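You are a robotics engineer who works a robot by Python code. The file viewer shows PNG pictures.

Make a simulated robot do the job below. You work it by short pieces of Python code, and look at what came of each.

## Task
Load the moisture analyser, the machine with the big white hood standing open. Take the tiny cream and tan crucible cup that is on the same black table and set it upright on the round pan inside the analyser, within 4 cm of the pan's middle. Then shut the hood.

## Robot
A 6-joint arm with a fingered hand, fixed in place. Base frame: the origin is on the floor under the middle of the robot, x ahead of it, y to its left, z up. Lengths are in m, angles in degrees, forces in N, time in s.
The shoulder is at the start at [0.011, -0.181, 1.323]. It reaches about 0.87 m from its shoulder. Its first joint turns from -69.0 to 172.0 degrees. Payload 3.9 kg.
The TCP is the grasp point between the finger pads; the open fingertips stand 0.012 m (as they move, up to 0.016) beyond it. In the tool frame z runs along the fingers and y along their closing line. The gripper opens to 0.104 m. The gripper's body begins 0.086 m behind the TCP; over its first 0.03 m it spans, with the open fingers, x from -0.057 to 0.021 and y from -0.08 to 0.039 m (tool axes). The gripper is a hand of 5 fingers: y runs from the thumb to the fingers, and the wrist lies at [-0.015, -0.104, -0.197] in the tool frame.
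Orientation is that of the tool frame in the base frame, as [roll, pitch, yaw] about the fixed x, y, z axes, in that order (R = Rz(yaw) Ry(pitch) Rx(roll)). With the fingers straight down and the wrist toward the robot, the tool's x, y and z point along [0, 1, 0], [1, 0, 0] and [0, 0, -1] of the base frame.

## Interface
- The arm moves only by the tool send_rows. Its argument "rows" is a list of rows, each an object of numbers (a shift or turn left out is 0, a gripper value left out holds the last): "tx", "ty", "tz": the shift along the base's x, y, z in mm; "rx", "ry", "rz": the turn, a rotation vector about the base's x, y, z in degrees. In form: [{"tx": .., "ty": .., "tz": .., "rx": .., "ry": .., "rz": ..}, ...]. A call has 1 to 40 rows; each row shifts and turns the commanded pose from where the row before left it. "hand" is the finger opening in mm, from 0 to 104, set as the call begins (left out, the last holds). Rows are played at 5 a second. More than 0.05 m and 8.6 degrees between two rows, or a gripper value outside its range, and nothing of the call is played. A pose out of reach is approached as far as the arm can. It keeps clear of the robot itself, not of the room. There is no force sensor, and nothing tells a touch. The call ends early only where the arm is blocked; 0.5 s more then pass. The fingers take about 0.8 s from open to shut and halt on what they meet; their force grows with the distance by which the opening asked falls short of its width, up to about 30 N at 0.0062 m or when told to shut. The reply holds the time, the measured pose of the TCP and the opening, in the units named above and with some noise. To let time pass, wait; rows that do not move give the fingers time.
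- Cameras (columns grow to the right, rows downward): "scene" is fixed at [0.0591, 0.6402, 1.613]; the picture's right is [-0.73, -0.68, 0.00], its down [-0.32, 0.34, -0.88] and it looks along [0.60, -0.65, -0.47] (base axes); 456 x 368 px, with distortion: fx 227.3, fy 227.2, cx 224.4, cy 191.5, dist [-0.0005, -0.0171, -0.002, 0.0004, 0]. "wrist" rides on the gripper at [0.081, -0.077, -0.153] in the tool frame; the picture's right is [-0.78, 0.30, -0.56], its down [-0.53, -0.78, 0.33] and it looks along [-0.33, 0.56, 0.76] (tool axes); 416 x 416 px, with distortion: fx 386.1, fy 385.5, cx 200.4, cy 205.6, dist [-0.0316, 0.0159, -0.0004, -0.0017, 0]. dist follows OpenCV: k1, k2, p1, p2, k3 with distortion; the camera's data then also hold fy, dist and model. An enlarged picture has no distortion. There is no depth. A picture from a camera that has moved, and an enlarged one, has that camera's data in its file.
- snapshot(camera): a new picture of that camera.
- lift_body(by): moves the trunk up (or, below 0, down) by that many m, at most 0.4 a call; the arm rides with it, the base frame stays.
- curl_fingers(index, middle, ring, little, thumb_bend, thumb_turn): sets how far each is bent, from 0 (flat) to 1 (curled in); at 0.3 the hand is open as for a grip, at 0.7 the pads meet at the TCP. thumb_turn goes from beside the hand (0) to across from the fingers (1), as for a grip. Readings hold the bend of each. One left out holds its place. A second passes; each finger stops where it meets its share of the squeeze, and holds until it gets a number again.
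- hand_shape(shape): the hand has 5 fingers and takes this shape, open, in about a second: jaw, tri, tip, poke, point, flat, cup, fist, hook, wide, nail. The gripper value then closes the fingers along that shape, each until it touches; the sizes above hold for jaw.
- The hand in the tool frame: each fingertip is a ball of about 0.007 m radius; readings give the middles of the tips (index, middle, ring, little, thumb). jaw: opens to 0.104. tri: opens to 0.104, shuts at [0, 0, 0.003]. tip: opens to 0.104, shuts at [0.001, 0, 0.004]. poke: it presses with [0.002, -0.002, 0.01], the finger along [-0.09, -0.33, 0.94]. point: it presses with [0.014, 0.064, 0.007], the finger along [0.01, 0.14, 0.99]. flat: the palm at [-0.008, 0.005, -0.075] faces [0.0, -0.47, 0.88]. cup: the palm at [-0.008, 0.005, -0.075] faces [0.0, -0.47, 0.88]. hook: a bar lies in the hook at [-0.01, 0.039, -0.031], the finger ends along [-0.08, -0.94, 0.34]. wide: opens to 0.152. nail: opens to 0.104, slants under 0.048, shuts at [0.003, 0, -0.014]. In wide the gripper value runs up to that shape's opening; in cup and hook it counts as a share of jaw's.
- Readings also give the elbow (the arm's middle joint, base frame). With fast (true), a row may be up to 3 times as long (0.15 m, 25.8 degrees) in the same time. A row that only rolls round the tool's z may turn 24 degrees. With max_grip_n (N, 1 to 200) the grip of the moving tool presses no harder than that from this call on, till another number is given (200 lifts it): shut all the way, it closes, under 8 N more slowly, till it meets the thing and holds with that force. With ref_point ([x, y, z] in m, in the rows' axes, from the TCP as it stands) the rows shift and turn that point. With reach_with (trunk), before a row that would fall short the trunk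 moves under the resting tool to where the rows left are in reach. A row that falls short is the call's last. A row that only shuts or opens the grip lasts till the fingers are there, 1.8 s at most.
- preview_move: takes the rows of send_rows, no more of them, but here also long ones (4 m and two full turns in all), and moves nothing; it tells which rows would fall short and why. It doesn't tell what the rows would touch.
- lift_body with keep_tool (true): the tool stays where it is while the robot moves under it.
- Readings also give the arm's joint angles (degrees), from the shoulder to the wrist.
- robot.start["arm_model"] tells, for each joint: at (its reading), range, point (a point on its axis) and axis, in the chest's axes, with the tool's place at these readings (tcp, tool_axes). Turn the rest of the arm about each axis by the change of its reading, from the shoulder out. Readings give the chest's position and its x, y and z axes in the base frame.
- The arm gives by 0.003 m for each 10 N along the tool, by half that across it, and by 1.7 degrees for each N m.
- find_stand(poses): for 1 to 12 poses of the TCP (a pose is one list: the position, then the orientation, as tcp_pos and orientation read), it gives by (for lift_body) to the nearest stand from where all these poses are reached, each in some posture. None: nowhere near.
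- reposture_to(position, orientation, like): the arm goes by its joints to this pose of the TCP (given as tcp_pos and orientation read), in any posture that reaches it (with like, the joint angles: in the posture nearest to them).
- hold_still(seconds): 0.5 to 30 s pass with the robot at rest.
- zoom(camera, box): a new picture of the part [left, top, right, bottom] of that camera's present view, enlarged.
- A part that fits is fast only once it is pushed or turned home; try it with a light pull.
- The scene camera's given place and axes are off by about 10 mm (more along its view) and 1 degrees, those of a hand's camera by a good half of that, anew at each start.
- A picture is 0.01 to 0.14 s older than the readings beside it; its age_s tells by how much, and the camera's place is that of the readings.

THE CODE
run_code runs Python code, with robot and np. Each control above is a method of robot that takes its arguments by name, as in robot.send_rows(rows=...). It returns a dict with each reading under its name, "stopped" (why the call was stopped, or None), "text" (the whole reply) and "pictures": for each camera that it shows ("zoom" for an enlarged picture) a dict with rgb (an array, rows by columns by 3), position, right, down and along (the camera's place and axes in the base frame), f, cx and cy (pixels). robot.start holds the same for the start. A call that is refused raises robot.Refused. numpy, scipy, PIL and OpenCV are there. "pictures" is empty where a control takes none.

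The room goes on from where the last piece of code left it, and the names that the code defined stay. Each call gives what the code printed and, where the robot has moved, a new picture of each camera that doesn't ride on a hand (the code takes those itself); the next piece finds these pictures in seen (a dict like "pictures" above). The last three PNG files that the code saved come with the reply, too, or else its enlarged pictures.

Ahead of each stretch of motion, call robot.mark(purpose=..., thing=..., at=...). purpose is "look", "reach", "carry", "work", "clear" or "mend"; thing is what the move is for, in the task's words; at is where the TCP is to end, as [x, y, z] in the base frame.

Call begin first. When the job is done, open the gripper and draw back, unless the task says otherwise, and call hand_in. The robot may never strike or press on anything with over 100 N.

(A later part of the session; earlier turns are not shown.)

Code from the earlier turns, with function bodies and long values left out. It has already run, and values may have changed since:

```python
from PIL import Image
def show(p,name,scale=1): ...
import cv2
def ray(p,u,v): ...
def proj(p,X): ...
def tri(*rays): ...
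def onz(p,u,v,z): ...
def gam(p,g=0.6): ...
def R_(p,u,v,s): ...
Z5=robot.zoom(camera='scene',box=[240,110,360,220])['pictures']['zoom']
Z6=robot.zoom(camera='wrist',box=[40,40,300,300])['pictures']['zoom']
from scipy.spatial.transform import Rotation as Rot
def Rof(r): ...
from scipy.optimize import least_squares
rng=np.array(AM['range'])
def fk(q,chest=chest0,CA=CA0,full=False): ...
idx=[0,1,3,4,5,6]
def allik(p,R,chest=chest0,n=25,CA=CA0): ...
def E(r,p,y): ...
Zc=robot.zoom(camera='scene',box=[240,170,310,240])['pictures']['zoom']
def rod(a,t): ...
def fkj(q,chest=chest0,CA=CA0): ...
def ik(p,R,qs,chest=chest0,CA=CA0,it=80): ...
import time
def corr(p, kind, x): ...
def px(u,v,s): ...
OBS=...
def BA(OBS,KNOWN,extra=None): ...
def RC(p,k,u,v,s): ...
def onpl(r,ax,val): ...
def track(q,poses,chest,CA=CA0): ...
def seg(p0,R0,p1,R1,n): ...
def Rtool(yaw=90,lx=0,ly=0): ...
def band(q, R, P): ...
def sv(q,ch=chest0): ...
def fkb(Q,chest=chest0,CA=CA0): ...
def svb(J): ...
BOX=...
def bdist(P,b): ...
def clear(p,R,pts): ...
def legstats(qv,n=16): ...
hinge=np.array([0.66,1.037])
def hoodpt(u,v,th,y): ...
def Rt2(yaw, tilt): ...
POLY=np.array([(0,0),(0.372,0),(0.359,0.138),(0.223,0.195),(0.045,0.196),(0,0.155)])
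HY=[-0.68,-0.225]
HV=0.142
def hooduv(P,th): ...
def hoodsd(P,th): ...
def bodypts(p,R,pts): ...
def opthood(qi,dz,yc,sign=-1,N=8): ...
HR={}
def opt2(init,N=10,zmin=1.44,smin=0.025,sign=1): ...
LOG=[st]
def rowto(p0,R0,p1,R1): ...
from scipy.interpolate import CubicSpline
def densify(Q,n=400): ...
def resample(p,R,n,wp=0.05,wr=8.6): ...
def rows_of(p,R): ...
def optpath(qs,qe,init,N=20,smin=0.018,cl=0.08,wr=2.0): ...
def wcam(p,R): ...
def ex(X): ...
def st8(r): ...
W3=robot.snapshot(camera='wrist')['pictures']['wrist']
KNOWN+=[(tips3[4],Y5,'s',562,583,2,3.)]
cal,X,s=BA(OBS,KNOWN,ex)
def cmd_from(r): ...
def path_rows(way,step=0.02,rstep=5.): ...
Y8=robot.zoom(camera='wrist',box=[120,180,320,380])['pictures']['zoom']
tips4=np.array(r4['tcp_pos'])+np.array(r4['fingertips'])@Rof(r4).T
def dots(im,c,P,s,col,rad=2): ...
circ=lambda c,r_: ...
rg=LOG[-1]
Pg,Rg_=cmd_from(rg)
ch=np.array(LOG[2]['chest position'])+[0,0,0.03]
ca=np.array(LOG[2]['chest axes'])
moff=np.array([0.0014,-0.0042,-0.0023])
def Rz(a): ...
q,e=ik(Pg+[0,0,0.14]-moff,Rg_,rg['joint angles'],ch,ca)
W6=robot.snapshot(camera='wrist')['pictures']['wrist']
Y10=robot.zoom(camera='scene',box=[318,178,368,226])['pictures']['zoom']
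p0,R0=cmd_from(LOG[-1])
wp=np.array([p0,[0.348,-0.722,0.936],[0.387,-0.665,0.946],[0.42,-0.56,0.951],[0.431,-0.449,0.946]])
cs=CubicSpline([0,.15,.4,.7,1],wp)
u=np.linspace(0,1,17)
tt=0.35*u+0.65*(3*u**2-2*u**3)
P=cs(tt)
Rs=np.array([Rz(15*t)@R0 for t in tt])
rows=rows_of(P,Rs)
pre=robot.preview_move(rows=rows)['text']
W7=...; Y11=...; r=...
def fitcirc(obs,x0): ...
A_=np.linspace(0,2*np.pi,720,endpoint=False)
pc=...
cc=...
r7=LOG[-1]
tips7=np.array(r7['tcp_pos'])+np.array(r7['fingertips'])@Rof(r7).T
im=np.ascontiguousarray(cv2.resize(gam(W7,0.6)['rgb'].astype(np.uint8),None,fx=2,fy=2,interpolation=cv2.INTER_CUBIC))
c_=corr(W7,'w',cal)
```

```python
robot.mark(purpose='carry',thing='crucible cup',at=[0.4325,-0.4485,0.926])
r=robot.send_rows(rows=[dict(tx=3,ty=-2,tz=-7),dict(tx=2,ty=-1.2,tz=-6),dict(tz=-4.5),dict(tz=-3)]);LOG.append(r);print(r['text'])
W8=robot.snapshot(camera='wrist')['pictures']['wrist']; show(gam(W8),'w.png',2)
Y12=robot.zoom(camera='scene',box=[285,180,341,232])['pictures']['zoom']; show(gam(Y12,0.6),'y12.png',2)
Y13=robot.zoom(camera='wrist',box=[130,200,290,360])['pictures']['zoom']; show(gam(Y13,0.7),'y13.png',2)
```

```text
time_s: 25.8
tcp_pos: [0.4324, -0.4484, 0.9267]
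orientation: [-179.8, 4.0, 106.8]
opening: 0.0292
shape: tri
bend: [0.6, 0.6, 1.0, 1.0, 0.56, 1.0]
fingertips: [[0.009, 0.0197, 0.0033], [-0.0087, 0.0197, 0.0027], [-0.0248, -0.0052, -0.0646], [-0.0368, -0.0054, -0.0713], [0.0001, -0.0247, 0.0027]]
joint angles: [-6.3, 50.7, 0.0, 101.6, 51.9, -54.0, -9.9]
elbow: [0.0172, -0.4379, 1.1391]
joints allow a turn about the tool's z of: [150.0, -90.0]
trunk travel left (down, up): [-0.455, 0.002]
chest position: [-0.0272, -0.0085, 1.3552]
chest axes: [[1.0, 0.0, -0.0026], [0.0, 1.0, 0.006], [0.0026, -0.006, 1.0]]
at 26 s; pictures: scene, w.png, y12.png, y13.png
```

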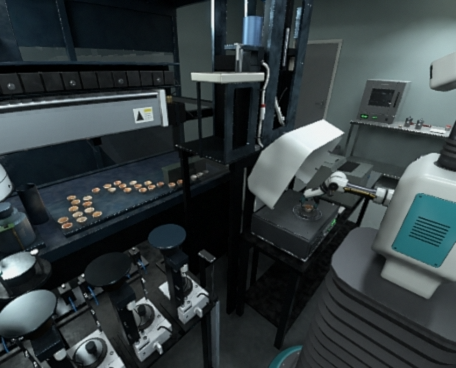

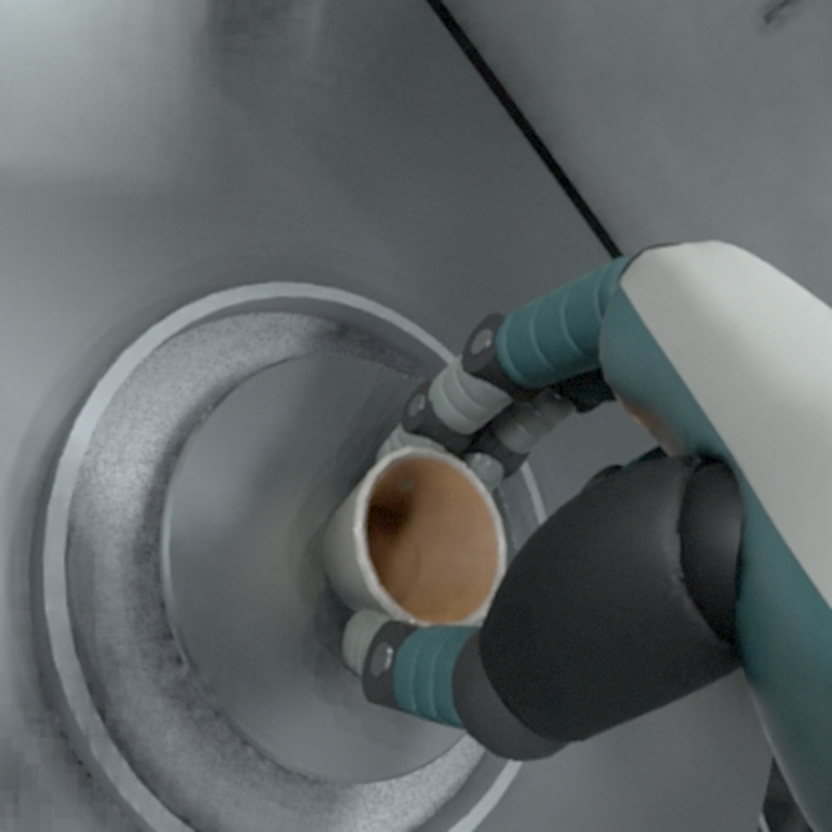

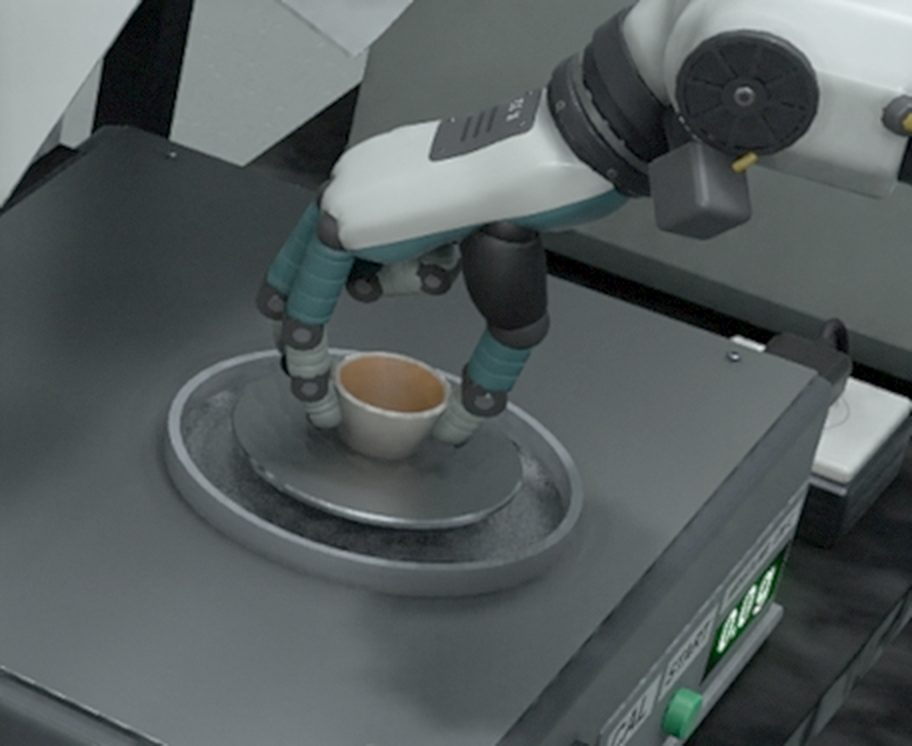

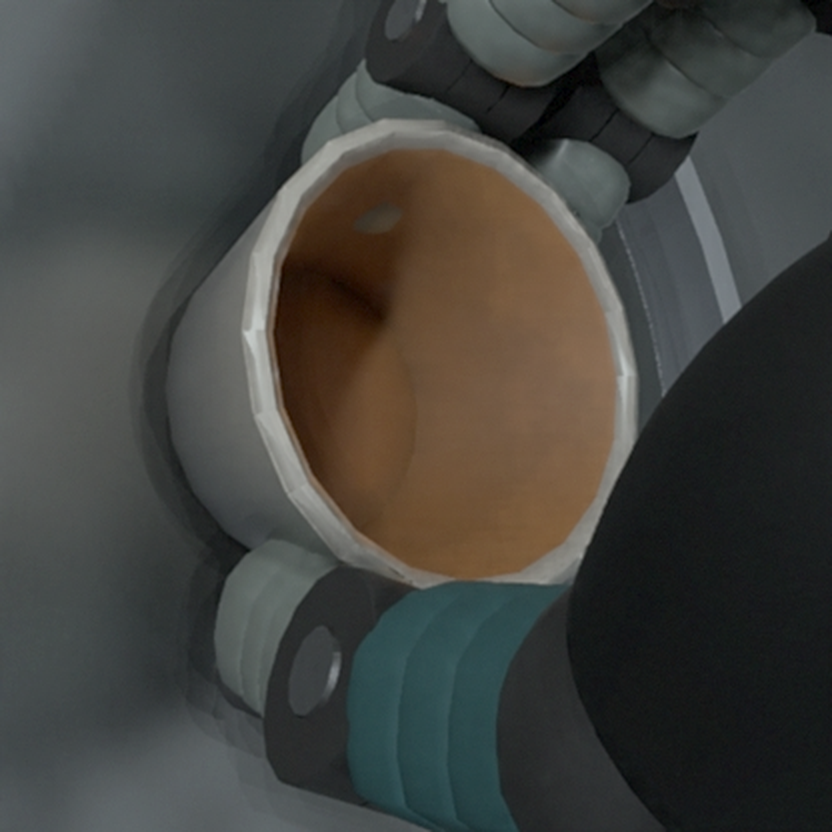

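```python
print('hLowR',tri(RC(Zc,'s',786,148,2),RC(Z6,'w',650,818,2)))
print('hLowL',X['hLowL'])
for k in('sFL','sFR','sRL','sRR'):print(k,X[k])
Y14=robot.zoom(camera='scene',box=[242,172,292,222])['pictures']['zoom']; show(gam(Y14,0.6),'y14.png',2)
def hood3(u,v,th,y):
    t=np.radians(th);U=np.array([-np.cos(t),np.sin(t)]);V=np.array([np.sin(t),np.cos(t)])
    a=hinge+u*U+(v-HV)*V; return np.array([a[0],y,a[1]])
def overlay(p,k,th,name,s=2,g=0.8):
    im=np.ascontiguousarray(cv2.resize(gam(p,g)['rgb'].astype(np.uint8),None,fx=s,fy=s,interpolation=cv2.INTER_CUBIC));c_=corr(p,k,cal)
    def L(P,col):
        uv=((proj(c_,np.array(P))+.5)*s-.5).round().astype(np.int32);cv2.polylines(im,[uv],False,col,1,cv2.LINE_AA)
    for y,col in zip(HY,((0,255,0),(255,0,0))): L([hood3(u,v,th,y) for u,v in list(POLY)+[POLY[0]]],col)
    for u,v in POLY: L([hood3(u,v,th,y) for y in HY],(0,128,255))
    L([[hinge[0],y,hinge[1]] for y in HY],(255,255,0))
    Image.fromarray(im).save(name)
overlay(Z5,'s',67.5,'ov.png');overlay(Z6,'w',67.5,'ov2.png')
```

```text
hLowR (array([ 0.5533, -0.6681,  0.952 ]), [0.0005431641928730953, 0.000543164192873044])
hLowL [ 0.5331 -0.2564  0.966 ]
sFL [ 0.3503 -0.2915  0.8901]
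sFR [ 0.3609 -0.6433  0.8905]
sRL [ 0.6065 -0.2823  0.8901]
sRR [ 0.6183 -0.6375  0.89  ]
at 26 s; pictures: y14.png, ov.png, ov2.png
```

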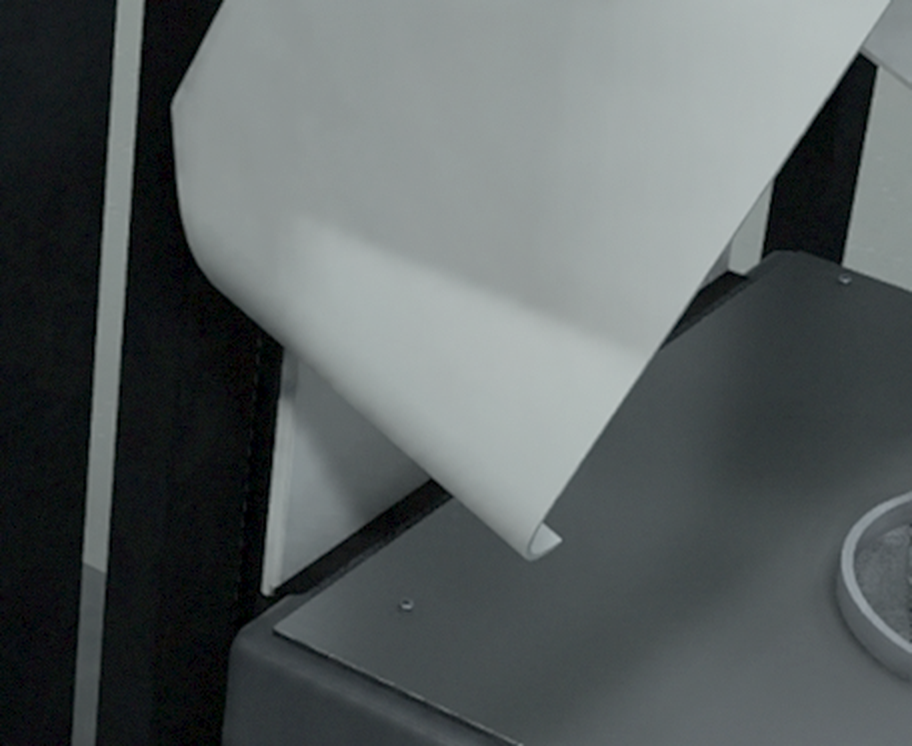

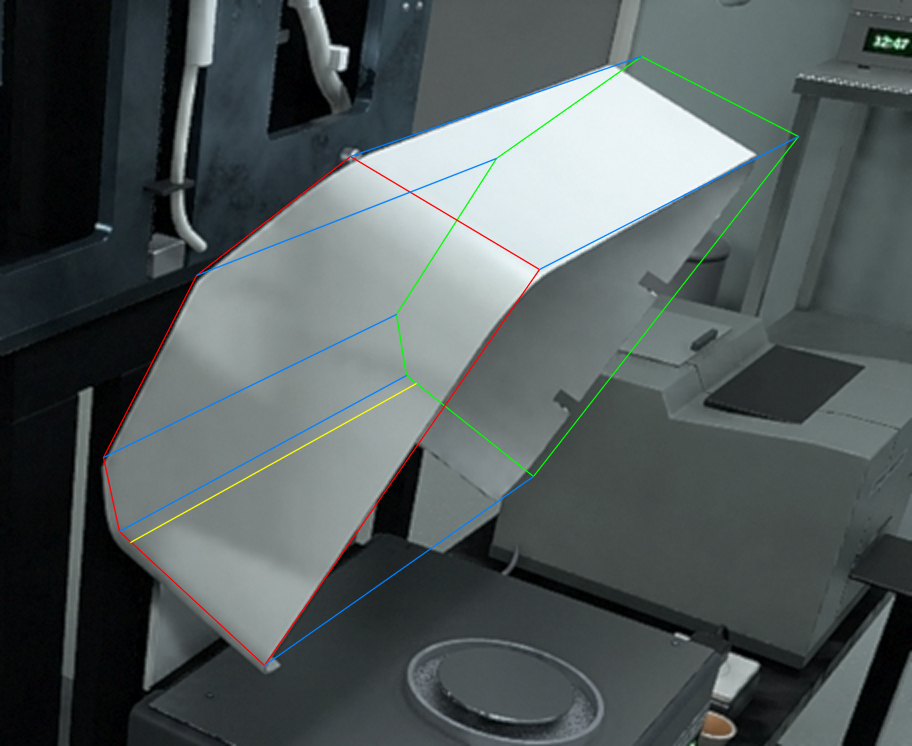

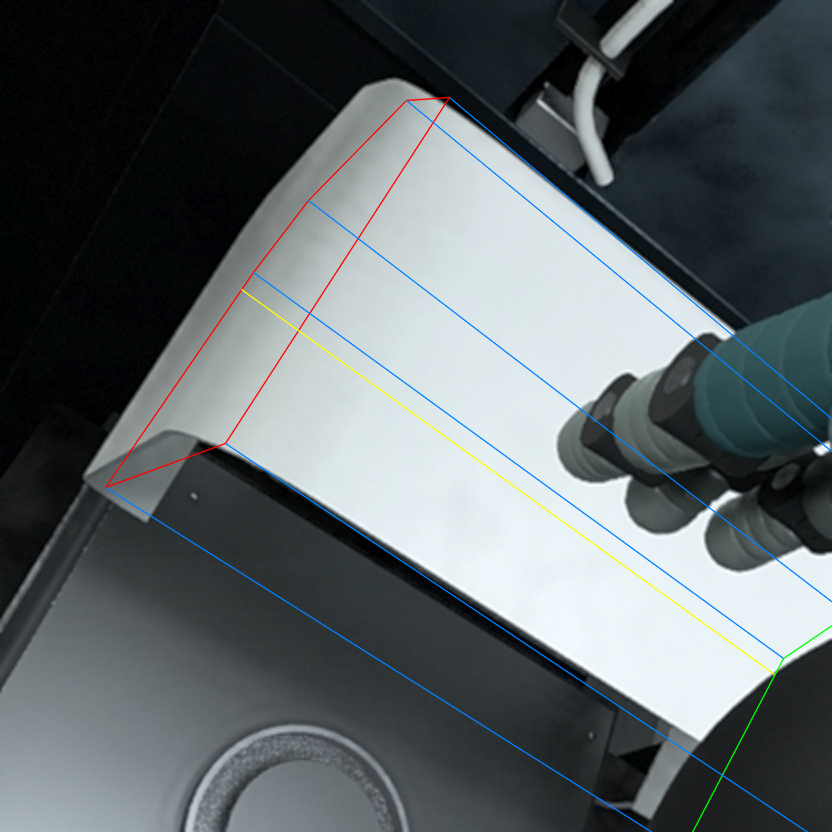

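```python
def ex(X): return [(X['sFL'][2]-X['sRR'][2])/.001,(X['sFL'][2]-X['sRL'][2])/.001,(X['sFL'][2]-X['sFR'][2])/.001,(X['cFL'][2]-X['cFR'][2])/.001,(X['green'][2]-X['knob'][2])/.002]
OBS2={k:[o for o in v if not (o[0] is W3)] for k,v in OBS.items()}
OBS2['pan'].append((W7,'w',344,564,2))
KN2=KNOWN+[(tips7[4],Y11,'s',470,395,2,3.),(tips7[0],Y11,'s',341,378,2,3.),(tips4[0],Y8,'w',476,123,2.5,3.),(tips4[1],Y8,'w',604,207,2.5,3.)]
cal,X,s=BA(OBS2,KN2,ex);print(np.degrees(cal[:3]),cal[3:6],np.degrees(cal[6:9]),cal[9:],s.cost)
for k in('pan','cup','sFL','sFR','sRL','sRR','cFL','cFR','hLowL'):print(k,X[k])
C0=(X['sFL']+X['sFR']+X['sRL']+X['sRR'])/4
ey=(X['sFL']+X['sRL']-X['sFR']-X['sRR']);ey[2]=0;ey/=np.linalg.norm(ey);exx=np.array([ey[1],-ey[0],0]);print(C0,exx)
def toA(P): d=np.array(P)-C0;return np.array([d@exx,d@ey,P[2]])
def line2(obs):
    def f(c):
        P=C0+c[0]*exx;P=np.array([P[0],P[1],c[1]]);out=[]
        for p,k,pts_ in obs:
            for u,v in pts_:
                o,d=RC(p,k,u,v,2);n=np.cross(d,ey);n/=np.linalg.norm(n);out.append((P-o)@n)
        return out
    s=least_squares(f,[0,1.3]);return s.x,np.abs(s.fun).max()
print('B',line2([(Z5,'s',[(570,256),(650,211),(740,163)]),(Z6,'w',[(290,487),(450,588),(690,737)])]))
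print('C',line2([(Z5,'s',[(400,146),(500,108),(600,70)]),(Z6,'w',[(470,121),(600,220),(730,328)])]))
print('hLowL',toA(X['hLowL']),'hLowR',toA(tri(RC(Zc,'s',786,148,2),RC(Z6,'w',650,818,2))[0]))
print('outer rear L',toA(tri(RC(Y14,'s',527,552,2),RC(Z6,'w',86,479,2))[0]))
def onside(r_,hw): o,d=r_;return toA(o+d*(hw-(o-C0)@ey)/(d@ey))
for hw in(0.225,0.24):
    print(hw,[onside(RC(Z5,'s',u,v,2),hw).round(3).tolist() for u,v in[(264,668),(120,540),(104,466),(197,284),(335,176),(490,335),(400,468)]])
print('backwall foot',onside(RC(Y14,'s',266,596,2),0.2),'plate RL',toA(onpl(RC(Y14,'s',273,630,2),2,X['cFL'][2])),toA(X['cFL']),toA(X['cFR']))
```

```text
[-1.0066  0.4463 -0.4656] [-0.0026  0.0037 -0.0094] [ 0.0429  0.1246 -0.1406] [-0.004   0.0033  0.0004] 23.235480693663533
pan [ 0.4304 -0.4469  0.9102]
cup [ 0.3303 -0.7283  0.7744]
sFL [ 0.3537 -0.2893  0.8934]
sFR [ 0.3605 -0.6427  0.8932]
sRL [ 0.61   -0.2827  0.8937]
sRR [ 0.6182 -0.637   0.8935]
cFL [ 0.3234 -0.2456  0.8911]
cFR [ 0.3317 -0.658   0.891 ]
hLowL [ 0.5357 -0.2561  0.9704]
[ 0.4856 -0.4629  0.8935] [0.9998 0.0213 0.    ]
B (array([-0.0885,  1.3197]), np.float64(0.001731216675936241))
C (array([0.057 , 1.3534]), np.float64(0.0008307827945524727))
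hLowL [0.0545 0.2057 0.9704] hLowR [ 0.0616 -0.2038  0.957 ]
outer rear L [0.0458 0.2485 0.9912]
0.225 [[0.057, 0.225, 0.975], [0.197, 0.225, 1.035], [0.217, 0.225, 1.093], [0.148, 0.225, 1.258], [0.053, 0.225, 1.352], [-0.065, 0.225, 1.276], [-0.022, 0.225, 1.17]]
0.24 [[0.05, 0.24, 0.986], [0.187, 0.24, 1.044], [0.207, 0.24, 1.102], [0.139, 0.24, 1.264], [0.046, 0.24, 1.357], [-0.071, 0.24, 1.281], [-0.029, 0.24, 1.178]]
backwall foot [0.1764 0.2    0.8885] plate RL [0.1592 0.2202 0.8911] [-0.1575  0.2208  0.8911] [-0.158  -0.1917  0.891 ]
at 26 s; pictures: none, as the robot has not moved
```

```python
POLY=np.array([(0,0),(0.37,0),(0.347,0.147),(0.226,0.191),(0.05,0.191),(0,0.15)]);HY=[-0.70,-0.225];HV=0.143;hinge=np.array([0.674,1.033]);TH0=67.5
r8=LOG[-1];p8,R8,q8,ch8,ca8=st8(r8);print(p8-fk(q8,ch8,ca8)[0])
chm=ch8+np.array([0.002,-0.006,-0.002])
HB=np.array([[0,0.018,-0.014,.009],[0,-0.02,-0.014,.009],[0,0.03,-0.035,.012],[-0.03,0.02,-0.04,.012],[-0.045,0.0,-0.05,.012],[-0.015,0.02,-0.075,.02],[0,-0.036,-0.04,.013],[0,-0.05,-0.07,.018],[-0.015,-0.04,-0.12,.04],[0.085,-0.08,-0.16,.03],[-0.015,-0.104,-0.197,.06]])
need=np.r_[.003,.003,np.full(len(HB)-2+3,.015)]
def opthood(qi,yc,N=10):
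    th=np.linspace(TH0,0,N);t=np.radians(th)
    nrm=np.stack([-np.cos(t)*0.342+np.sin(t)*0.94,0*t,np.sin(t)*0.342+np.cos(t)*0.94],1)
    def f(x):
        Q=np.zeros((N,7));Q[:,idx]=x.reshape(-1,6)
        p,R,J,pts=fkb(Q,chm,ca8);tip=p+R[:,:,2]*0.004;u,v=hooduv(tip,th)
        B,r=bodypts(p,R,pts)
        c=hoodsd(B,th[:,None])-r
        c2=np.minimum(bdist(B,BOX[3]),bdist(B,([-0.15,-0.14,0],[0.14,0.15,1.72])))-r
        return np.concatenate([np.ravel(a) for a in [(hoodsd(tip,th)-0.01)*600,(u-0.305)*150,np.diff(u)*200,(p[:,1]-yc)*10,np.diff(p[:,1])*600,np.maximum(-0.62-p[:,1],0)*200,np.maximum(0.15-v,0)*200,
             np.maximum(need-c,0)*300,np.maximum(0.04-c2,0)*100,np.maximum(0.035+svb(J),0)*200,np.diff(Q,axis=0)[:,idx]/30,np.diff(Q,2,axis=0)[:,idx]/10,np.diff(R,axis=0)*2,(R[:,:,2]+nrm)*0.7]])
    lo=np.tile(rng[idx,0]+7,N);hi=np.tile(rng[idx,1]-7,N)
    s=least_squares(f,np.clip(qi[:,idx].ravel(),lo+.1,hi-.1),bounds=(lo,hi),max_nfev=100,x_scale=10)
    Q=np.zeros((N,7));Q[:,idx]=s.x.reshape(-1,6);return Q,s.cost,nrm
HS={}
for key,yc in(((0.03,-0.58,'A'),-0.58),((0.03,-0.58,'A'),-0.48),((0.03,-0.58,'A2'),-0.55)):
    Q,c,nrm=opthood(densify(HR[key],10),yc);HS[(key[2],yc)]=Q;p,R,J,pts=fkb(Q,chm,ca8);print(key,yc,c)
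    th=np.linspace(TH0,0,10);B,r_=bodypts(p,R,pts);cl=hoodsd(B,th[:,None])-r_
    for i in range(0,10,1): print(np.round(Q[i]),p[i].round(3),R[i][:,2].round(2),round(np.degrees(np.arccos(-R[i][:,2]@nrm[i]))),svb(J)[i].round(3),cl[i].min().round(3),cl[i].argmin())
```

```text
[ 0.0034 -0.004  -0.0008]
(0.03, -0.58, 'A') -0.58 3.451387548407226
[ 86.  27.   0.  38. -17. -91.  27.] [ 0.584 -0.582  1.332] [ 0.02 -0.02 -1.  ] 48 -0.052 0.005 1
[  74.   31.    0.   59.  -10. -101.   27.] [ 0.547 -0.582  1.317] [ 0.03 -0.01 -1.  ] 42 -0.079 0.007 1
[  62.   36.    0.   77.   -3. -106.   28.] [ 0.512 -0.583  1.297] [ 0.04 -0.06 -1.  ] 35 -0.087 0.009 1
[  50.   42.    0.   90.    2. -108.   30.] [ 0.479 -0.583  1.274] [ 0.02 -0.15 -0.99] 27 -0.078 0.01 1
[  39.   47.    0.   99.    5. -108.   34.] [ 0.45  -0.583  1.246] [-0.03 -0.23 -0.97] 21 -0.063 0.011 1
[  28.   51.    0.  104.    7. -108.   38.] [ 0.425 -0.583  1.215] [-0.09 -0.28 -0.96] 17 -0.051 0.013 1
[  20.   54.    0.  107.    9. -108.   43.] [ 0.404 -0.583  1.181] [-0.16 -0.29 -0.94] 18 -0.043 0.015 1
[  13.   55.    0.  108.   10. -107.   47.] [ 0.388 -0.583  1.145] [-0.21 -0.28 -0.94] 24 -0.04 0.016 1
[   7.   56.    0.  108.   11. -104.   52.] [ 0.377 -0.583  1.106] [-0.24 -0.26 -0.93] 31 -0.04 0.016 0
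[   2.   55.    0.  106.   12. -100.   56.] [ 0.37  -0.583  1.067] [-0.24 -0.23 -0.94] 37 -0.044 0.013 0
(0.03, -0.58, 'A') -0.48 3.6793838758475212
[  76.   18.    0.   61.  -23. -105.   33.] [ 0.584 -0.487  1.332] [ 0.05 -0.04 -1.  ] 50 -0.095 0.006 1
[  63.   19.    0.   79.  -29. -107.   37.] [ 0.547 -0.487  1.317] [ 0.13 -0.17 -0.98] 48 -0.121 0.006 1
[  53.   20.    0.   92.  -33. -108.   39.] [ 0.511 -0.487  1.297] [ 0.17 -0.27 -0.95] 45 -0.125 0.006 1
[  44.   21.    0.  101.  -36. -108.   41.] [ 0.479 -0.487  1.274] [ 0.17 -0.35 -0.92] 40 -0.118 0.006 1
[  36.   22.    0.  108.  -38. -108.   43.] [ 0.45  -0.487  1.246] [ 0.15 -0.4  -0.9 ] 35 -0.109 0.006 1
[  28.   23.    0.  112.  -39. -108.   45.] [ 0.424 -0.487  1.215] [ 0.12 -0.44 -0.89] 31 -0.101 0.007 1
[  21.   24.    0.  115.  -39. -108.   49.] [ 0.403 -0.487  1.181] [ 0.08 -0.45 -0.89] 28 -0.095 0.008 1
[  15.   25.    0.  116.  -38. -108.   52.] [ 0.387 -0.487  1.144] [ 0.04 -0.44 -0.9 ] 26 -0.093 0.009 1
[   9.   25.    0.  115.  -37. -106.   56.] [ 0.376 -0.487  1.106] [ 0.01 -0.42 -0.91] 27 -0.093 0.01 1
[   5.   25.    0.  113.  -34. -104.   61.] [ 0.369 -0.487  1.067] [-0.01 -0.39 -0.92] 30 -0.095 0.011 1
(0.03, -0.58, 'A2') -0.55 3.556308942509978
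[ 80.  24.   0.  50. -19. -98.  31.] [ 0.584 -0.549  1.332] [ 0.04 -0.03 -1.  ] 50 -0.073 0.005 1
[  67.   28.    0.   72.  -15. -104.   33.] [ 0.546 -0.549  1.317] [ 0.1  -0.09 -0.99] 46 -0.099 0.006 1
[  56.   32.    0.   87.  -13. -107.   35.] [ 0.511 -0.549  1.297] [ 0.12 -0.17 -0.98] 41 -0.1 0.006 1
[  45.   36.    0.   98.  -12. -108.   37.] [ 0.479 -0.549  1.274] [ 0.11 -0.26 -0.96] 35 -0.087 0.007 1
[  35.   39.    0.  106.  -12. -108.   41.] [ 0.45  -0.549  1.246] [ 0.08 -0.33 -0.94] 29 -0.074 0.008 1
[  25.   42.    0.  111.  -12. -108.   44.] [ 0.425 -0.549  1.215] [ 0.03 -0.39 -0.92] 25 -0.063 0.009 1
[  17.   44.    0.  113.  -12. -108.   48.] [ 0.404 -0.549  1.181] [-0.03 -0.4  -0.91] 24 -0.056 0.01 1
[  10.   45.    0.  114.  -11. -107.   53.] [ 0.388 -0.549  1.145] [-0.07 -0.4  -0.91] 25 -0.054 0.011 1
[   5.   45.    0.  113.  -10. -105.   57.] [ 0.376 -0.549  1.106] [-0.1  -0.38 -0.92] 29 -0.055 0.013 1
[   1.   44.    0.  112.   -9. -102.   61.] [ 0.369 -0.549  1.067] [-0.11 -0.34 -0.93] 33 -0.059 0.014 1
at 26 s; pictures: none, as the robot has not moved
```

```python
def bodypts(p,R,pts):
    H=p[:,None]+np.einsum('nij,kj->nki',R,HB[:,:3])
    sh,el,f0,wr=pts[:,1],pts[:,2],pts[:,3],pts[:,4]
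    # forearm axis runs from joint 5's point toward the wrist (with an offset)
    ex_=np.stack([(sh+el)/2,el,f0,f0*.67+wr*.33,f0*.33+wr*.67,wr],1)
    return np.concatenate([H,ex_],1),np.r_[HB[:,3],.06,.065,.05,.06,.07,.06]
need=np.r_[.003,.003,np.full(len(HB)-4,.015),.03,.03,np.full(6,.05)]
for yc in(-0.55,-0.6):
    Q,c,nrm=opthood(densify(HR[(0.03,-0.58,'A')],10),yc);HS[yc]=Q;p,R,J,pts=fkb(Q,chm,ca8);print(yc,c)
    th=np.linspace(TH0,0,10);B,r_=bodypts(p,R,pts);cl=hoodsd(B,th[:,None])-r_
    for i in range(0,10,1): print(np.round(Q[i]),p[i].round(3),Rot.from_matrix(R[i]).as_euler('xyz',degrees=True).round(),round(np.degrees(np.arccos(-R[i][:,2]@nrm[i]))),svb(J)[i].round(3),cl[i][:2].min().round(3),cl[i][2:9].min().round(3),cl[i][9:].min().round(3),'el',pts[i,2].round(2),'wr',pts[i,4].round(2))
```

```text
-0.55 5.879001335769441
[ 93.  31.   0.  33.   1. -93.   7.] [ 0.582 -0.569  1.334] [-174.   -6.   54.] 47 -0.034 0.003 0.011 0.055 el [ 0.3  -0.36  1.39] wr [ 0.49 -0.55  1.54]
[  83.   39.    0.   48.   21. -103.    7.] [ 0.546 -0.569  1.318] [-171.  -15.   59.] 43 -0.047 0.005 0.015 0.049 el [ 0.27 -0.39  1.35] wr [ 0.45 -0.59  1.52]
[  71.   46.    0.   63.   38. -108.   10.] [ 0.512 -0.569  1.297] [-172.  -16.   65.] 36 -0.055 0.008 0.02 0.051 el [ 0.24 -0.43  1.3 ] wr [ 0.41 -0.6   1.5 ]
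[  58.   54.    0.   76.   49. -108.   15.] [ 0.48  -0.569  1.274] [-171.  -13.   66.] 27 -0.055 0.012 0.027 0.075 el [ 0.19 -0.45  1.27] wr [ 0.39 -0.6   1.48]
[  47.   59.    0.   85.   53. -108.   20.] [ 0.451 -0.569  1.246] [-168.   -8.   64.] 16 -0.049 0.017 0.034 0.103 el [ 0.16 -0.47  1.26] wr [ 0.38 -0.58  1.46]
[  38.   62.    0.   91.   53. -108.   26.] [ 0.426 -0.569  1.215] [-165.   -2.   60.] 10 -0.042 0.017 0.033 0.111 el [ 0.13 -0.48  1.25] wr [ 0.37 -0.57  1.43]
[  29.   64.    0.   95.   52. -108.   32.] [ 0.405 -0.569  1.181] [-162.    3.   56.] 16 -0.037 0.013 0.027 0.12 el [ 0.11 -0.49  1.24] wr [ 0.37 -0.55  1.4 ]
[  22.   65.    0.   98.   48. -107.   38.] [ 0.389 -0.569  1.145] [-161.    8.   51.] 26 -0.035 0.01 0.022 0.131 el [ 0.09 -0.49  1.23] wr [ 0.37 -0.54  1.37]
[  14.   64.    0.  100.   44. -105.   44.] [ 0.377 -0.569  1.106] [-162.   12.   47.] 34 -0.035 0.008 0.017 0.123 el [ 0.08 -0.49  1.22] wr [ 0.37 -0.52  1.32]
[   8.   63.    0.  101.   39. -101.   51.] [ 0.371 -0.569  1.067] [-164.   13.   42.] 40 -0.036 0.007 0.014 0.108 el [ 0.06 -0.48  1.2 ] wr [ 0.36 -0.51  1.28]
-0.6 5.278057740378371
[ 93.  30.   0.  29. -11. -86.  18.] [ 0.582 -0.603  1.334] [-179.   -2.   40.] 49 -0.032 0.004 0.011 0.049 el [ 0.3  -0.35  1.39] wr [ 0.5  -0.54  1.53]
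[ 86.  36.   0.  42.   6. -98.  13.] [ 0.546 -0.603  1.318] [-172.   -9.   46.] 42 -0.045 0.007 0.014 0.05 el [ 0.28 -0.38  1.36] wr [ 0.46 -0.58  1.52]
[  75.   43.    0.   56.   22. -105.   13.] [ 0.511 -0.603  1.298] [-170.  -12.   52.] 35 -0.053 0.01 0.02 0.05 el [ 0.25 -0.42  1.32] wr [ 0.42 -0.61  1.5 ]
[  63.   50.    0.   68.   35. -108.   15.] [ 0.48  -0.603  1.274] [-170.  -10.   56.] 26 -0.054 0.013 0.029 0.066 el [ 0.21 -0.44  1.28] wr [ 0.39 -0.61  1.48]
[  52.   56.    0.   78.   43. -108.   19.] [ 0.451 -0.603  1.246] [-169.   -6.   57.] 15 -0.05 0.017 0.034 0.096 el [ 0.17 -0.46  1.26] wr [ 0.38 -0.6   1.46]
[  41.   61.    0.   84.   46. -107.   24.] [ 0.426 -0.603  1.215] [-166.   -1.   55.] 9 -0.044 0.017 0.033 0.106 el [ 0.14 -0.48  1.25] wr [ 0.37 -0.59  1.43]
[  32.   64.    0.   89.   47. -106.   30.] [ 0.405 -0.603  1.181] [-163.    4.   52.] 15 -0.039 0.014 0.028 0.118 el [ 0.12 -0.48  1.24] wr [ 0.37 -0.58  1.4 ]
[  23.   65.    0.   92.   46. -104.   35.] [ 0.389 -0.603  1.145] [-162.    8.   48.] 25 -0.036 0.011 0.023 0.132 el [ 0.09 -0.49  1.23] wr [ 0.37 -0.57  1.36]
[  16.   65.    0.   94.   44. -101.   41.] [ 0.377 -0.603  1.106] [-162.   11.   45.] 33 -0.035 0.008 0.018 0.124 el [ 0.08 -0.49  1.23] wr [ 0.37 -0.56  1.32]
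[  8.  65.   0.  95.  42. -96.  48.] [ 0.371 -0.603  1.067] [-164.   12.   41.] 40 -0.036 0.007 0.015 0.11 el [ 0.06 -0.49  1.22] wr [ 0.36 -0.55  1.28]
at 26 s; pictures: none, as the robot has not moved
```

```python
QH=HS[-0.55];pH,RH,JH,ptsH=fkb(QH,chm,ca8)
t_=np.radians(TH0);n0=np.array([-np.cos(t_)*0.342+np.sin(t_)*0.94,0,np.sin(t_)*0.342+np.cos(t_)*0.94])
ppre=pH[0]+np.array([0.0,0,0.035]);Rpre=Rot.from_rotvec([0,np.radians(-5),0]).as_matrix()@RH[0]
qpre,e=ik(ppre,Rpre,QH[0],chm,ca8);print(ppre,qpre,e,sv(qpre))
pup=p8+[-0.005,-0.005,0.05];qup,e=ik(pup,R8,q8,chm,ca8);print(qup,e,sv(qup))
OB=[([0.31,-0.68,0],[0.7,-0.23,0.91]),([0.40,-0.48,0],[0.46,-0.42,0.94]),([0.30,-1.3,0],[0.75,-0.92,1.07]),([0.68,-1.0,0],[1.2,0.3,2.5]),([-0.15,-0.14,0],[0.14,0.15,1.72])]
def allclear(Q,th=TH0):
    p,R,J,pts=fkb(Q,chm,ca8);B,r=bodypts(p,R,pts);B=np.concatenate([p[:,None],B],1);r=np.r_[0.014,r]
    c=hoodsd(B,np.full((len(Q),1),th))-r
    c2=np.stack([bdist(B,b) for b in OB],-1).min(-1)-r
    c2[:,-6:-4]=1
    return p,R,J,c,c2
def optconn(init,N=18,smin=0.028):
    def mk(x):
        Q=np.zeros((N+1,7));Q[0]=qup;Q[-1]=qpre;Q[1:-1,idx]=x.reshape(-1,6);return Q
    def f(x):
        Q=mk(x);Qm=np.zeros((2*N+1,7));Qm[::2]=Q;Qm[1::2]=(Q[1:]+Q[:-1])/2
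        p,R,J,c,c2=allclear(Qm);nd=np.full(2*N+1,0.05);nd[-4:]=[.045,.04,.03,.0];nd2=np.full(2*N+1,0.05);nd2[:4]=[0,.025,.03,.04]
        return np.concatenate([np.ravel(a) for a in [np.diff(Q,axis=0)[:,idx]/30,np.diff(Q,2,axis=0)[:,idx]/10,np.diff(p[::2],axis=0)*12,np.diff(p[::2],2,axis=0)*25,2*np.diff(R[::2],axis=0),np.maximum(svb(J)+smin,0)*250,np.maximum(nd[:,None]-c,0)*80,np.maximum(nd2[:,None]-c2,0)*80]])
    lo=np.tile(rng[idx,0]+7,N-1);hi=np.tile(rng[idx,1]-7,N-1)
    s=least_squares(f,np.clip(init[1:-1][:,idx].ravel(),lo+.1,hi-.1),bounds=(lo,hi),max_nfev=60,x_scale=10)
    return mk(s.x),s.cost
CN=[];t0=time.time()
for mid in([[8,65,0,95,42,-96,48],[60,62,0,70,55,-100,10]],[[10,70,0,65,75,-70,-20],[65,65,0,45,60,-90,-20]],[[10,20,0,125,-20,-95,50],[70,20,0,100,0,-100,30]]):
    init=densify(np.array([qup]+mid+[qpre],float),19)
    Q,c=optconn(init);CN.append((c,Q));print(round(c,1),round(time.time()-t0))
CN.sort(key=lambda a:a[0]);Q=CN[0][1];p,R,J,c,c2=allclear(Q)
for i in range(len(Q)): print(np.round(Q[i]),p[i].round(3),Rot.from_matrix(R[i]).as_euler('xyz',degrees=True).round(),svb(J)[i].round(3),c[i].min().round(3),c[i].argmin(),c2[i].min().round(3))
```

```text
[ 0.582  -0.5689  1.3693] [ 93.3585  31.2631   0.      37.2865   3.2907 -93.9976   7.5991] 0.0012765190418763588 -0.0411
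[-10.6971  63.0732   0.     107.957   57.7321 -50.861   -0.8608] 0.0015316625144059849 -0.0504
8.1 20
8.1 34
12.6 52
[-11.  63.   0. 108.  58. -51.  -1.] [ 0.427 -0.453  0.977] [-180.    4.  107.] -0.05 0.037 6 0.023
[-10.  67.   0. 100.  62. -54.  -7.] [ 0.409 -0.522  0.973] [-172.    8.  106.] -0.043 0.049 6 0.04
[ -7.  70.   0.  92.  65. -56. -13.] [ 0.399 -0.586  0.98 ] [-169.   10.  104.] -0.04 0.053 11 0.056
[ -3.  71.   0.  83.  67. -58. -19.] [ 0.391 -0.644  0.995] [-168.   13.  101.] -0.038 0.051 11 0.071
[  3.  71.   0.  75.  67. -59. -25.] [ 0.385 -0.696  1.016] [-168.   15.   98.] -0.036 0.052 11 0.093
[ 10.  71.   0.  67.  66. -60. -31.] [ 0.38  -0.742  1.043] [-170.   18.   95.] -0.033 0.052 11 0.132
[ 18.  71.   0.  60.  63. -61. -36.] [ 0.379 -0.778  1.076] [-172.   21.   93.] -0.03 0.051 11 0.124
[ 27.  70.   0.  56.  59. -63. -40.] [ 0.382 -0.803  1.115] [-174.   24.   91.] -0.028 0.05 11 0.111
[ 36.  69.   0.  54.  52. -66. -44.] [ 0.388 -0.817  1.159] [-176.   27.   90.] -0.027 0.052 11 0.122
[ 46.  68.   0.  53.  46. -70. -45.] [ 0.391 -0.822  1.209] [-178.   29.   88.] -0.027 0.048 9 0.156
[ 56.  66.   0.  52.  41. -75. -44.] [ 0.399 -0.817  1.256] [177.  27.  84.] -0.028 0.052 10 0.199
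[ 66.  64.   0.  52.  36. -79. -41.] [ 0.413 -0.803  1.3  ] [172.  24.  79.] -0.031 0.069 8 0.227
[ 74.  60.   0.  52.  30. -82. -36.] [ 0.432 -0.782  1.339] [168.  19.  75.] -0.035 0.066 7 0.211
[ 81.  55.   0.  51.  25. -84. -30.] [ 0.454 -0.756  1.374] [165.  14.  71.] -0.04 0.054 0 0.192
[ 87.  50.   0.  50.  19. -87. -24.] [ 0.479 -0.724  1.401] [164.   8.  69.] -0.044 0.05 0 0.168
[ 91.  45.   0.  48.  15. -89. -16.] [ 0.507 -0.688  1.417] [165.   3.  66.] -0.047 0.055 0 0.142
[ 93.  40.   0.  45.  10. -90.  -9.] [ 0.535 -0.649  1.42 ] [168.  -3.  63.] -0.048 0.052 0 0.114
[ 94.  36.   0.  42.   7. -92.  -1.] [ 0.561 -0.609  1.405] [173.  -7.  60.] -0.046 0.038 0 0.087
[ 93.  31.   0.  37.   3. -94.   8.] [ 0.582 -0.569  1.369] [-179.   -9.   55.] -0.041 0.023 0 0.064
at 26 s; pictures: none, as the robot has not moved
```

```python
robot.mark(purpose='carry',thing='crucible cup',at=[0.4325,-0.4485,0.925])
r=robot.send_rows(rows=[dict(tz=-1.5)]);LOG.append(r);print(r['tcp_pos'],r['opening'])
robot.mark(purpose='clear',thing='crucible cup',at=pup.tolist())
r=robot.send_rows(rows=[dict(tz=0)],hand=62);LOG.append(r);print(r['tcp_pos'],r['opening'],r['fingertips'])
if r['opening']>0.055:
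    r=robot.send_rows(rows=[dict(tz=10),dict(tz=15),dict(tx=-2,ty=-2,tz=15),dict(tx=-3,ty=-3,tz=11.5)]);LOG.append(r);print(r['text'])
W9=robot.snapshot(camera='wrist')['pictures']['wrist']; show(gam(W9),'w.png',2)
Y15=robot.zoom(camera='scene',box=[285,180,341,232])['pictures']['zoom']; show(gam(Y15,0.6),'y15.png',2)
```

```text
[0.4322, -0.4483, 0.927] 0.0292
[0.4324, -0.4488, 0.9253] 0.0619 [[0.0083, 0.0383, 0.0037], [-0.0092, 0.0378, 0.0042], [-0.025, -0.0076, -0.0562], [-0.0356, -0.008, -0.0618], [0.0, -0.039, 0.0028]]
time_s: 29.3
tcp_pos: [0.4275, -0.4548, 0.9777]
orientation: [-179.8, 4.0, 106.8]
opening: 0.0619
shape: tri
bend: [0.46, 0.46, 0.95, 0.96, 0.47, 0.99]
fingertips: [[0.0083, 0.0383, 0.0037], [-0.0092, 0.0378, 0.0042], [-0.025, -0.0065, -0.0559], [-0.0356, -0.008, -0.0618], [0.0, -0.039, 0.0028]]
joint angles: [-10.9, 63.0, 0.0, 107.9, 57.3, -50.5, -1.0]
elbow: [0.0096, -0.4762, 1.2017]
joints allow a turn about the tool's z of: [130.0, -80.0]
trunk travel left (down, up): [-0.455, 0.002]
chest position: [-0.0272, -0.0086, 1.3552]
chest axes: [[1.0, 0.0, -0.0025], [0.0, 1.0, 0.006], [0.0025, -0.006, 1.0]]
at 29 s; pictures: scene, w.png, y15.png
```

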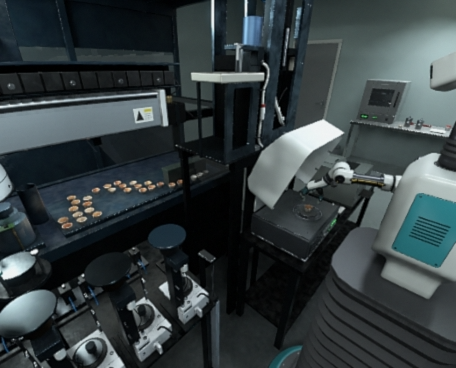

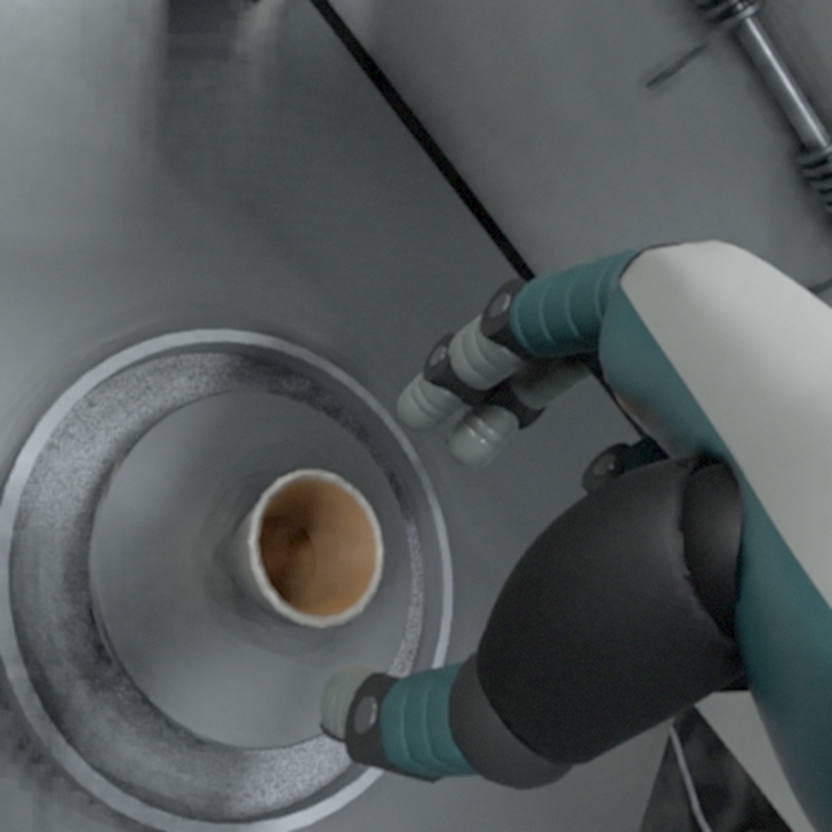

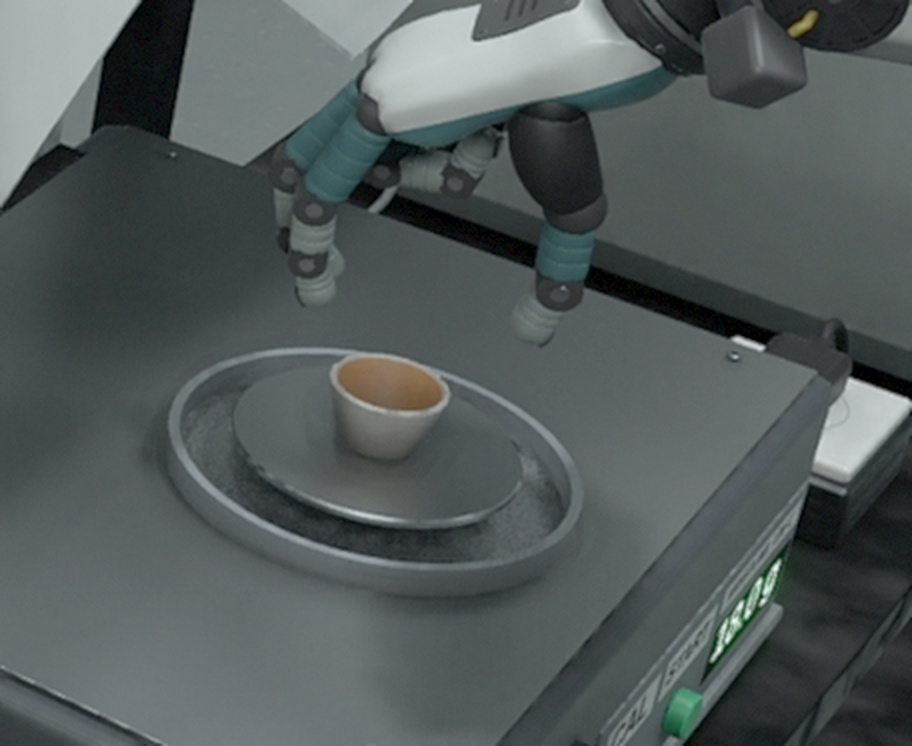

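```python
Y16=robot.zoom(camera='wrist',box=[276,0,416,160])['pictures']['zoom']; show(gam(Y16,0.6),'y16.png',2)
for x_ in(0.64,0.65,0.66,0.67): print(x_,onpl(RC(W9,'w',785,85,2),0,x_),onpl(RC(W9,'w',750,30,2),0,x_))
print('slot',tri(RC(W9,'w',648,86,2),RC(W7,'w',724,58,2),RC(W8,'w',765,22,2)))
pc2=fitcirc([(W9,'w',2,[(90,570),(115,470),(220,392),(330,420),(105,650),(180,728),(260,748),(410,560)]),(Y15,'s',2,[(233,422),(250,385),(300,367),(250,460),(310,498),(420,522),(490,510),(523,468),(505,432)])],[0.43,-0.449,0.906,0.06]);print('pan',pc2)
cc2=fitcirc([(W9,'w',2,[(248,540),(270,485),(310,468),(360,492),(383,555),(362,608),(320,627),(272,603)]),(Y15,'s',2,[(330,378),(345,358),(375,352),(420,365),(450,393),(435,412),(400,417),(352,403)])],[0.43,-0.447,0.935,0.0225]);print('cup rim',cc2)
p9,R9,q9,ch9,ca9=st8(LOG[-1])
Qd=densify(CN[0][1],600);p,R,J,pts=fkb(Qd,chm,ca8);R=Rot.from_matrix(R).as_matrix()
fade=np.clip(1-np.linspace(0,4,len(p)),0,1)
p=p+(p9-p[0])*fade[:,None];dR=Rot.from_matrix(R9@R[0].T).as_rotvec();R=Rot.from_rotvec(dR*fade[:,None]).as_matrix()@R
k,L=resample(p,R,26,wp=0.04,wr=7);print(L)
dp=np.linalg.norm(np.diff(p,axis=0),axis=1)/0.04;dr=np.degrees(Rot.from_matrix(R[1:]@R[:-1].transpose(0,2,1)).magnitude())/7
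sacc=np.r_[0,np.cumsum(np.maximum(dp,dr))];wv=np.r_[0.5,0.8,np.ones(23),0.8,0.6,0.4];tg=np.r_[0,np.cumsum(wv)]/wv.sum()*sacc[-1]
k=[int(np.argmin(abs(sacc-a))) for a in tg];rowsC=rows_of(p[k],R[k]);PC,RCn=p[k],R[k]
print(len(rowsC),max(np.linalg.norm([a['rx'],a['ry'],a['rz']]) for a in rowsC),max(np.linalg.norm([a['tx'],a['ty'],a['tz']]) for a in rowsC))
RHn=Rot.from_matrix(RH).as_matrix()
arc=rows_of(np.r_[PC[-1:],pH],np.r_[RCn[-1:],RHn])
print(robot.preview_move(rows=rowsC+arc)['text'])
```

```text
0.64 [ 0.64   -0.4417  1.0377] [ 0.64   -0.4183  1.0372]
0.65 [ 0.65   -0.4434  1.0351] [ 0.65   -0.4193  1.0346]
0.66 [ 0.66   -0.4451  1.0324] [ 0.66   -0.4202  1.0319]
0.67 [ 0.67   -0.4468  1.0298] [ 0.67   -0.4212  1.0292]
slot (array([ 0.6666, -0.4159,  0.9867]), [0.00017018560685423778, 0.00048493469453957886, 0.0005765103884570886])
pan (array([ 0.431 , -0.4475,  0.9103,  0.0542]), np.float64(3.6086500814020357))
cup rim (array([ 0.4313, -0.4482,  0.9365,  0.0222]), np.float64(1.6930427966371098))
23.645220628290385
28 5.374408794286479 37.24911129699812
every row is in reach
fingertips at the last pose, as now bent (base frame): [[0.399, -0.591, 1.051], [0.385, -0.603, 1.055], [0.367, -0.582, 1.127], [0.361, -0.589, 1.135], [0.346, -0.539, 1.074]]
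at 29 s; pictures: scene, y16.png
```

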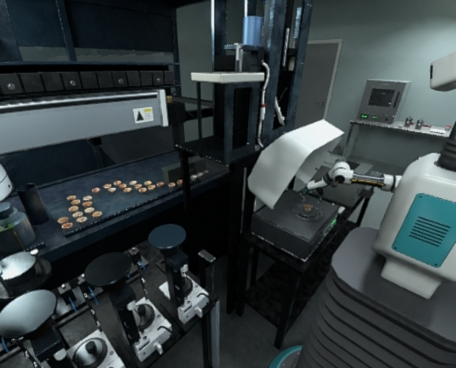

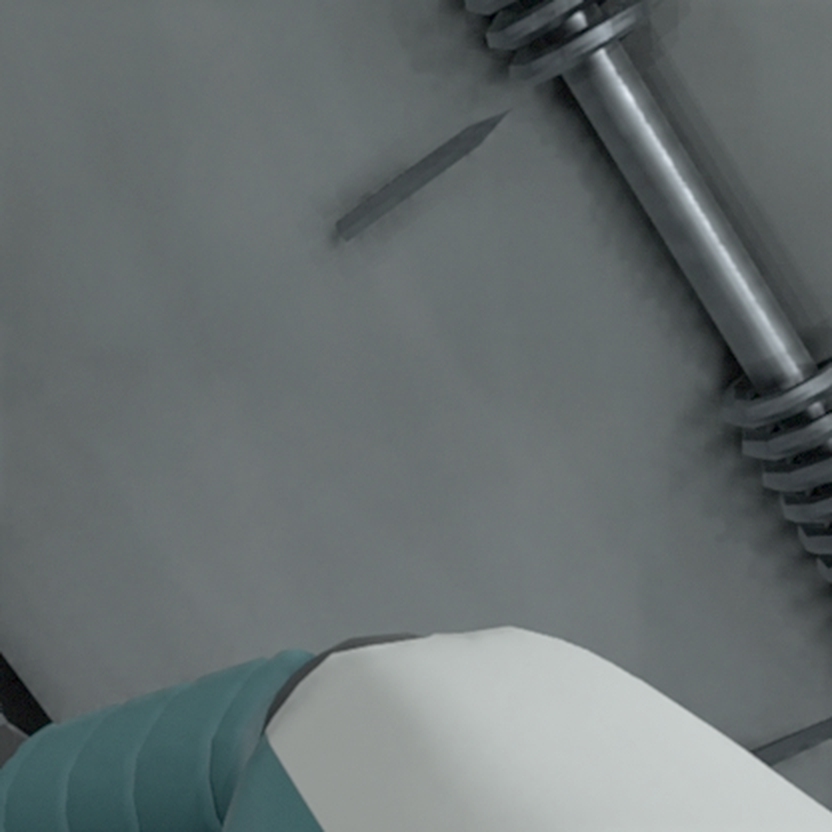

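```python
robot.mark(purpose='reach',thing='hood',at=PC[-1].tolist())
r=robot.send_rows(rows=rowsC,hand=2,max_grip_n=30);LOG.append(r);print(r['text'])
W10=robot.snapshot(camera='wrist')['pictures']['wrist']; show(gam(W10,0.9),'w.png',2)
Y17=robot.zoom(camera='scene',box=[240,60,400,220])['pictures']['zoom']; show(gam(Y17,0.8),'y17.png',2)
```

```text
time_s: 35.4
tcp_pos: [0.5851, -0.5676, 1.37]
orientation: [-178.6, -9.0, 55.1]
opening: 0.0
shape: tri
bend: [0.71, 0.72, 1.0, 1.0, 0.75, 1.0]
fingertips: [[0.0072, 0.0008, 0.0031], [-0.0088, 0.0003, 0.0019], [-0.0256, -0.005, -0.065], [-0.0365, -0.0067, -0.0703], [0.0007, 0.0035, 0.0]]
joint angles: [92.3, 31.4, 0.0, 39.3, 4.0, -94.8, 7.6]
elbow: [0.2923, -0.3553, 1.393]
joints allow a turn about the tool's z of: [30.0, -20.0]
trunk travel left (down, up): [-0.455, 0.002]
chest position: [-0.0266, -0.0081, 1.3564]
chest axes: [[1.0, 0.0, -0.0033], [0.0, 1.0, 0.0059], [0.0033, -0.0059, 1.0]]
at 36 s; pictures: scene, w.png, y17.png
```

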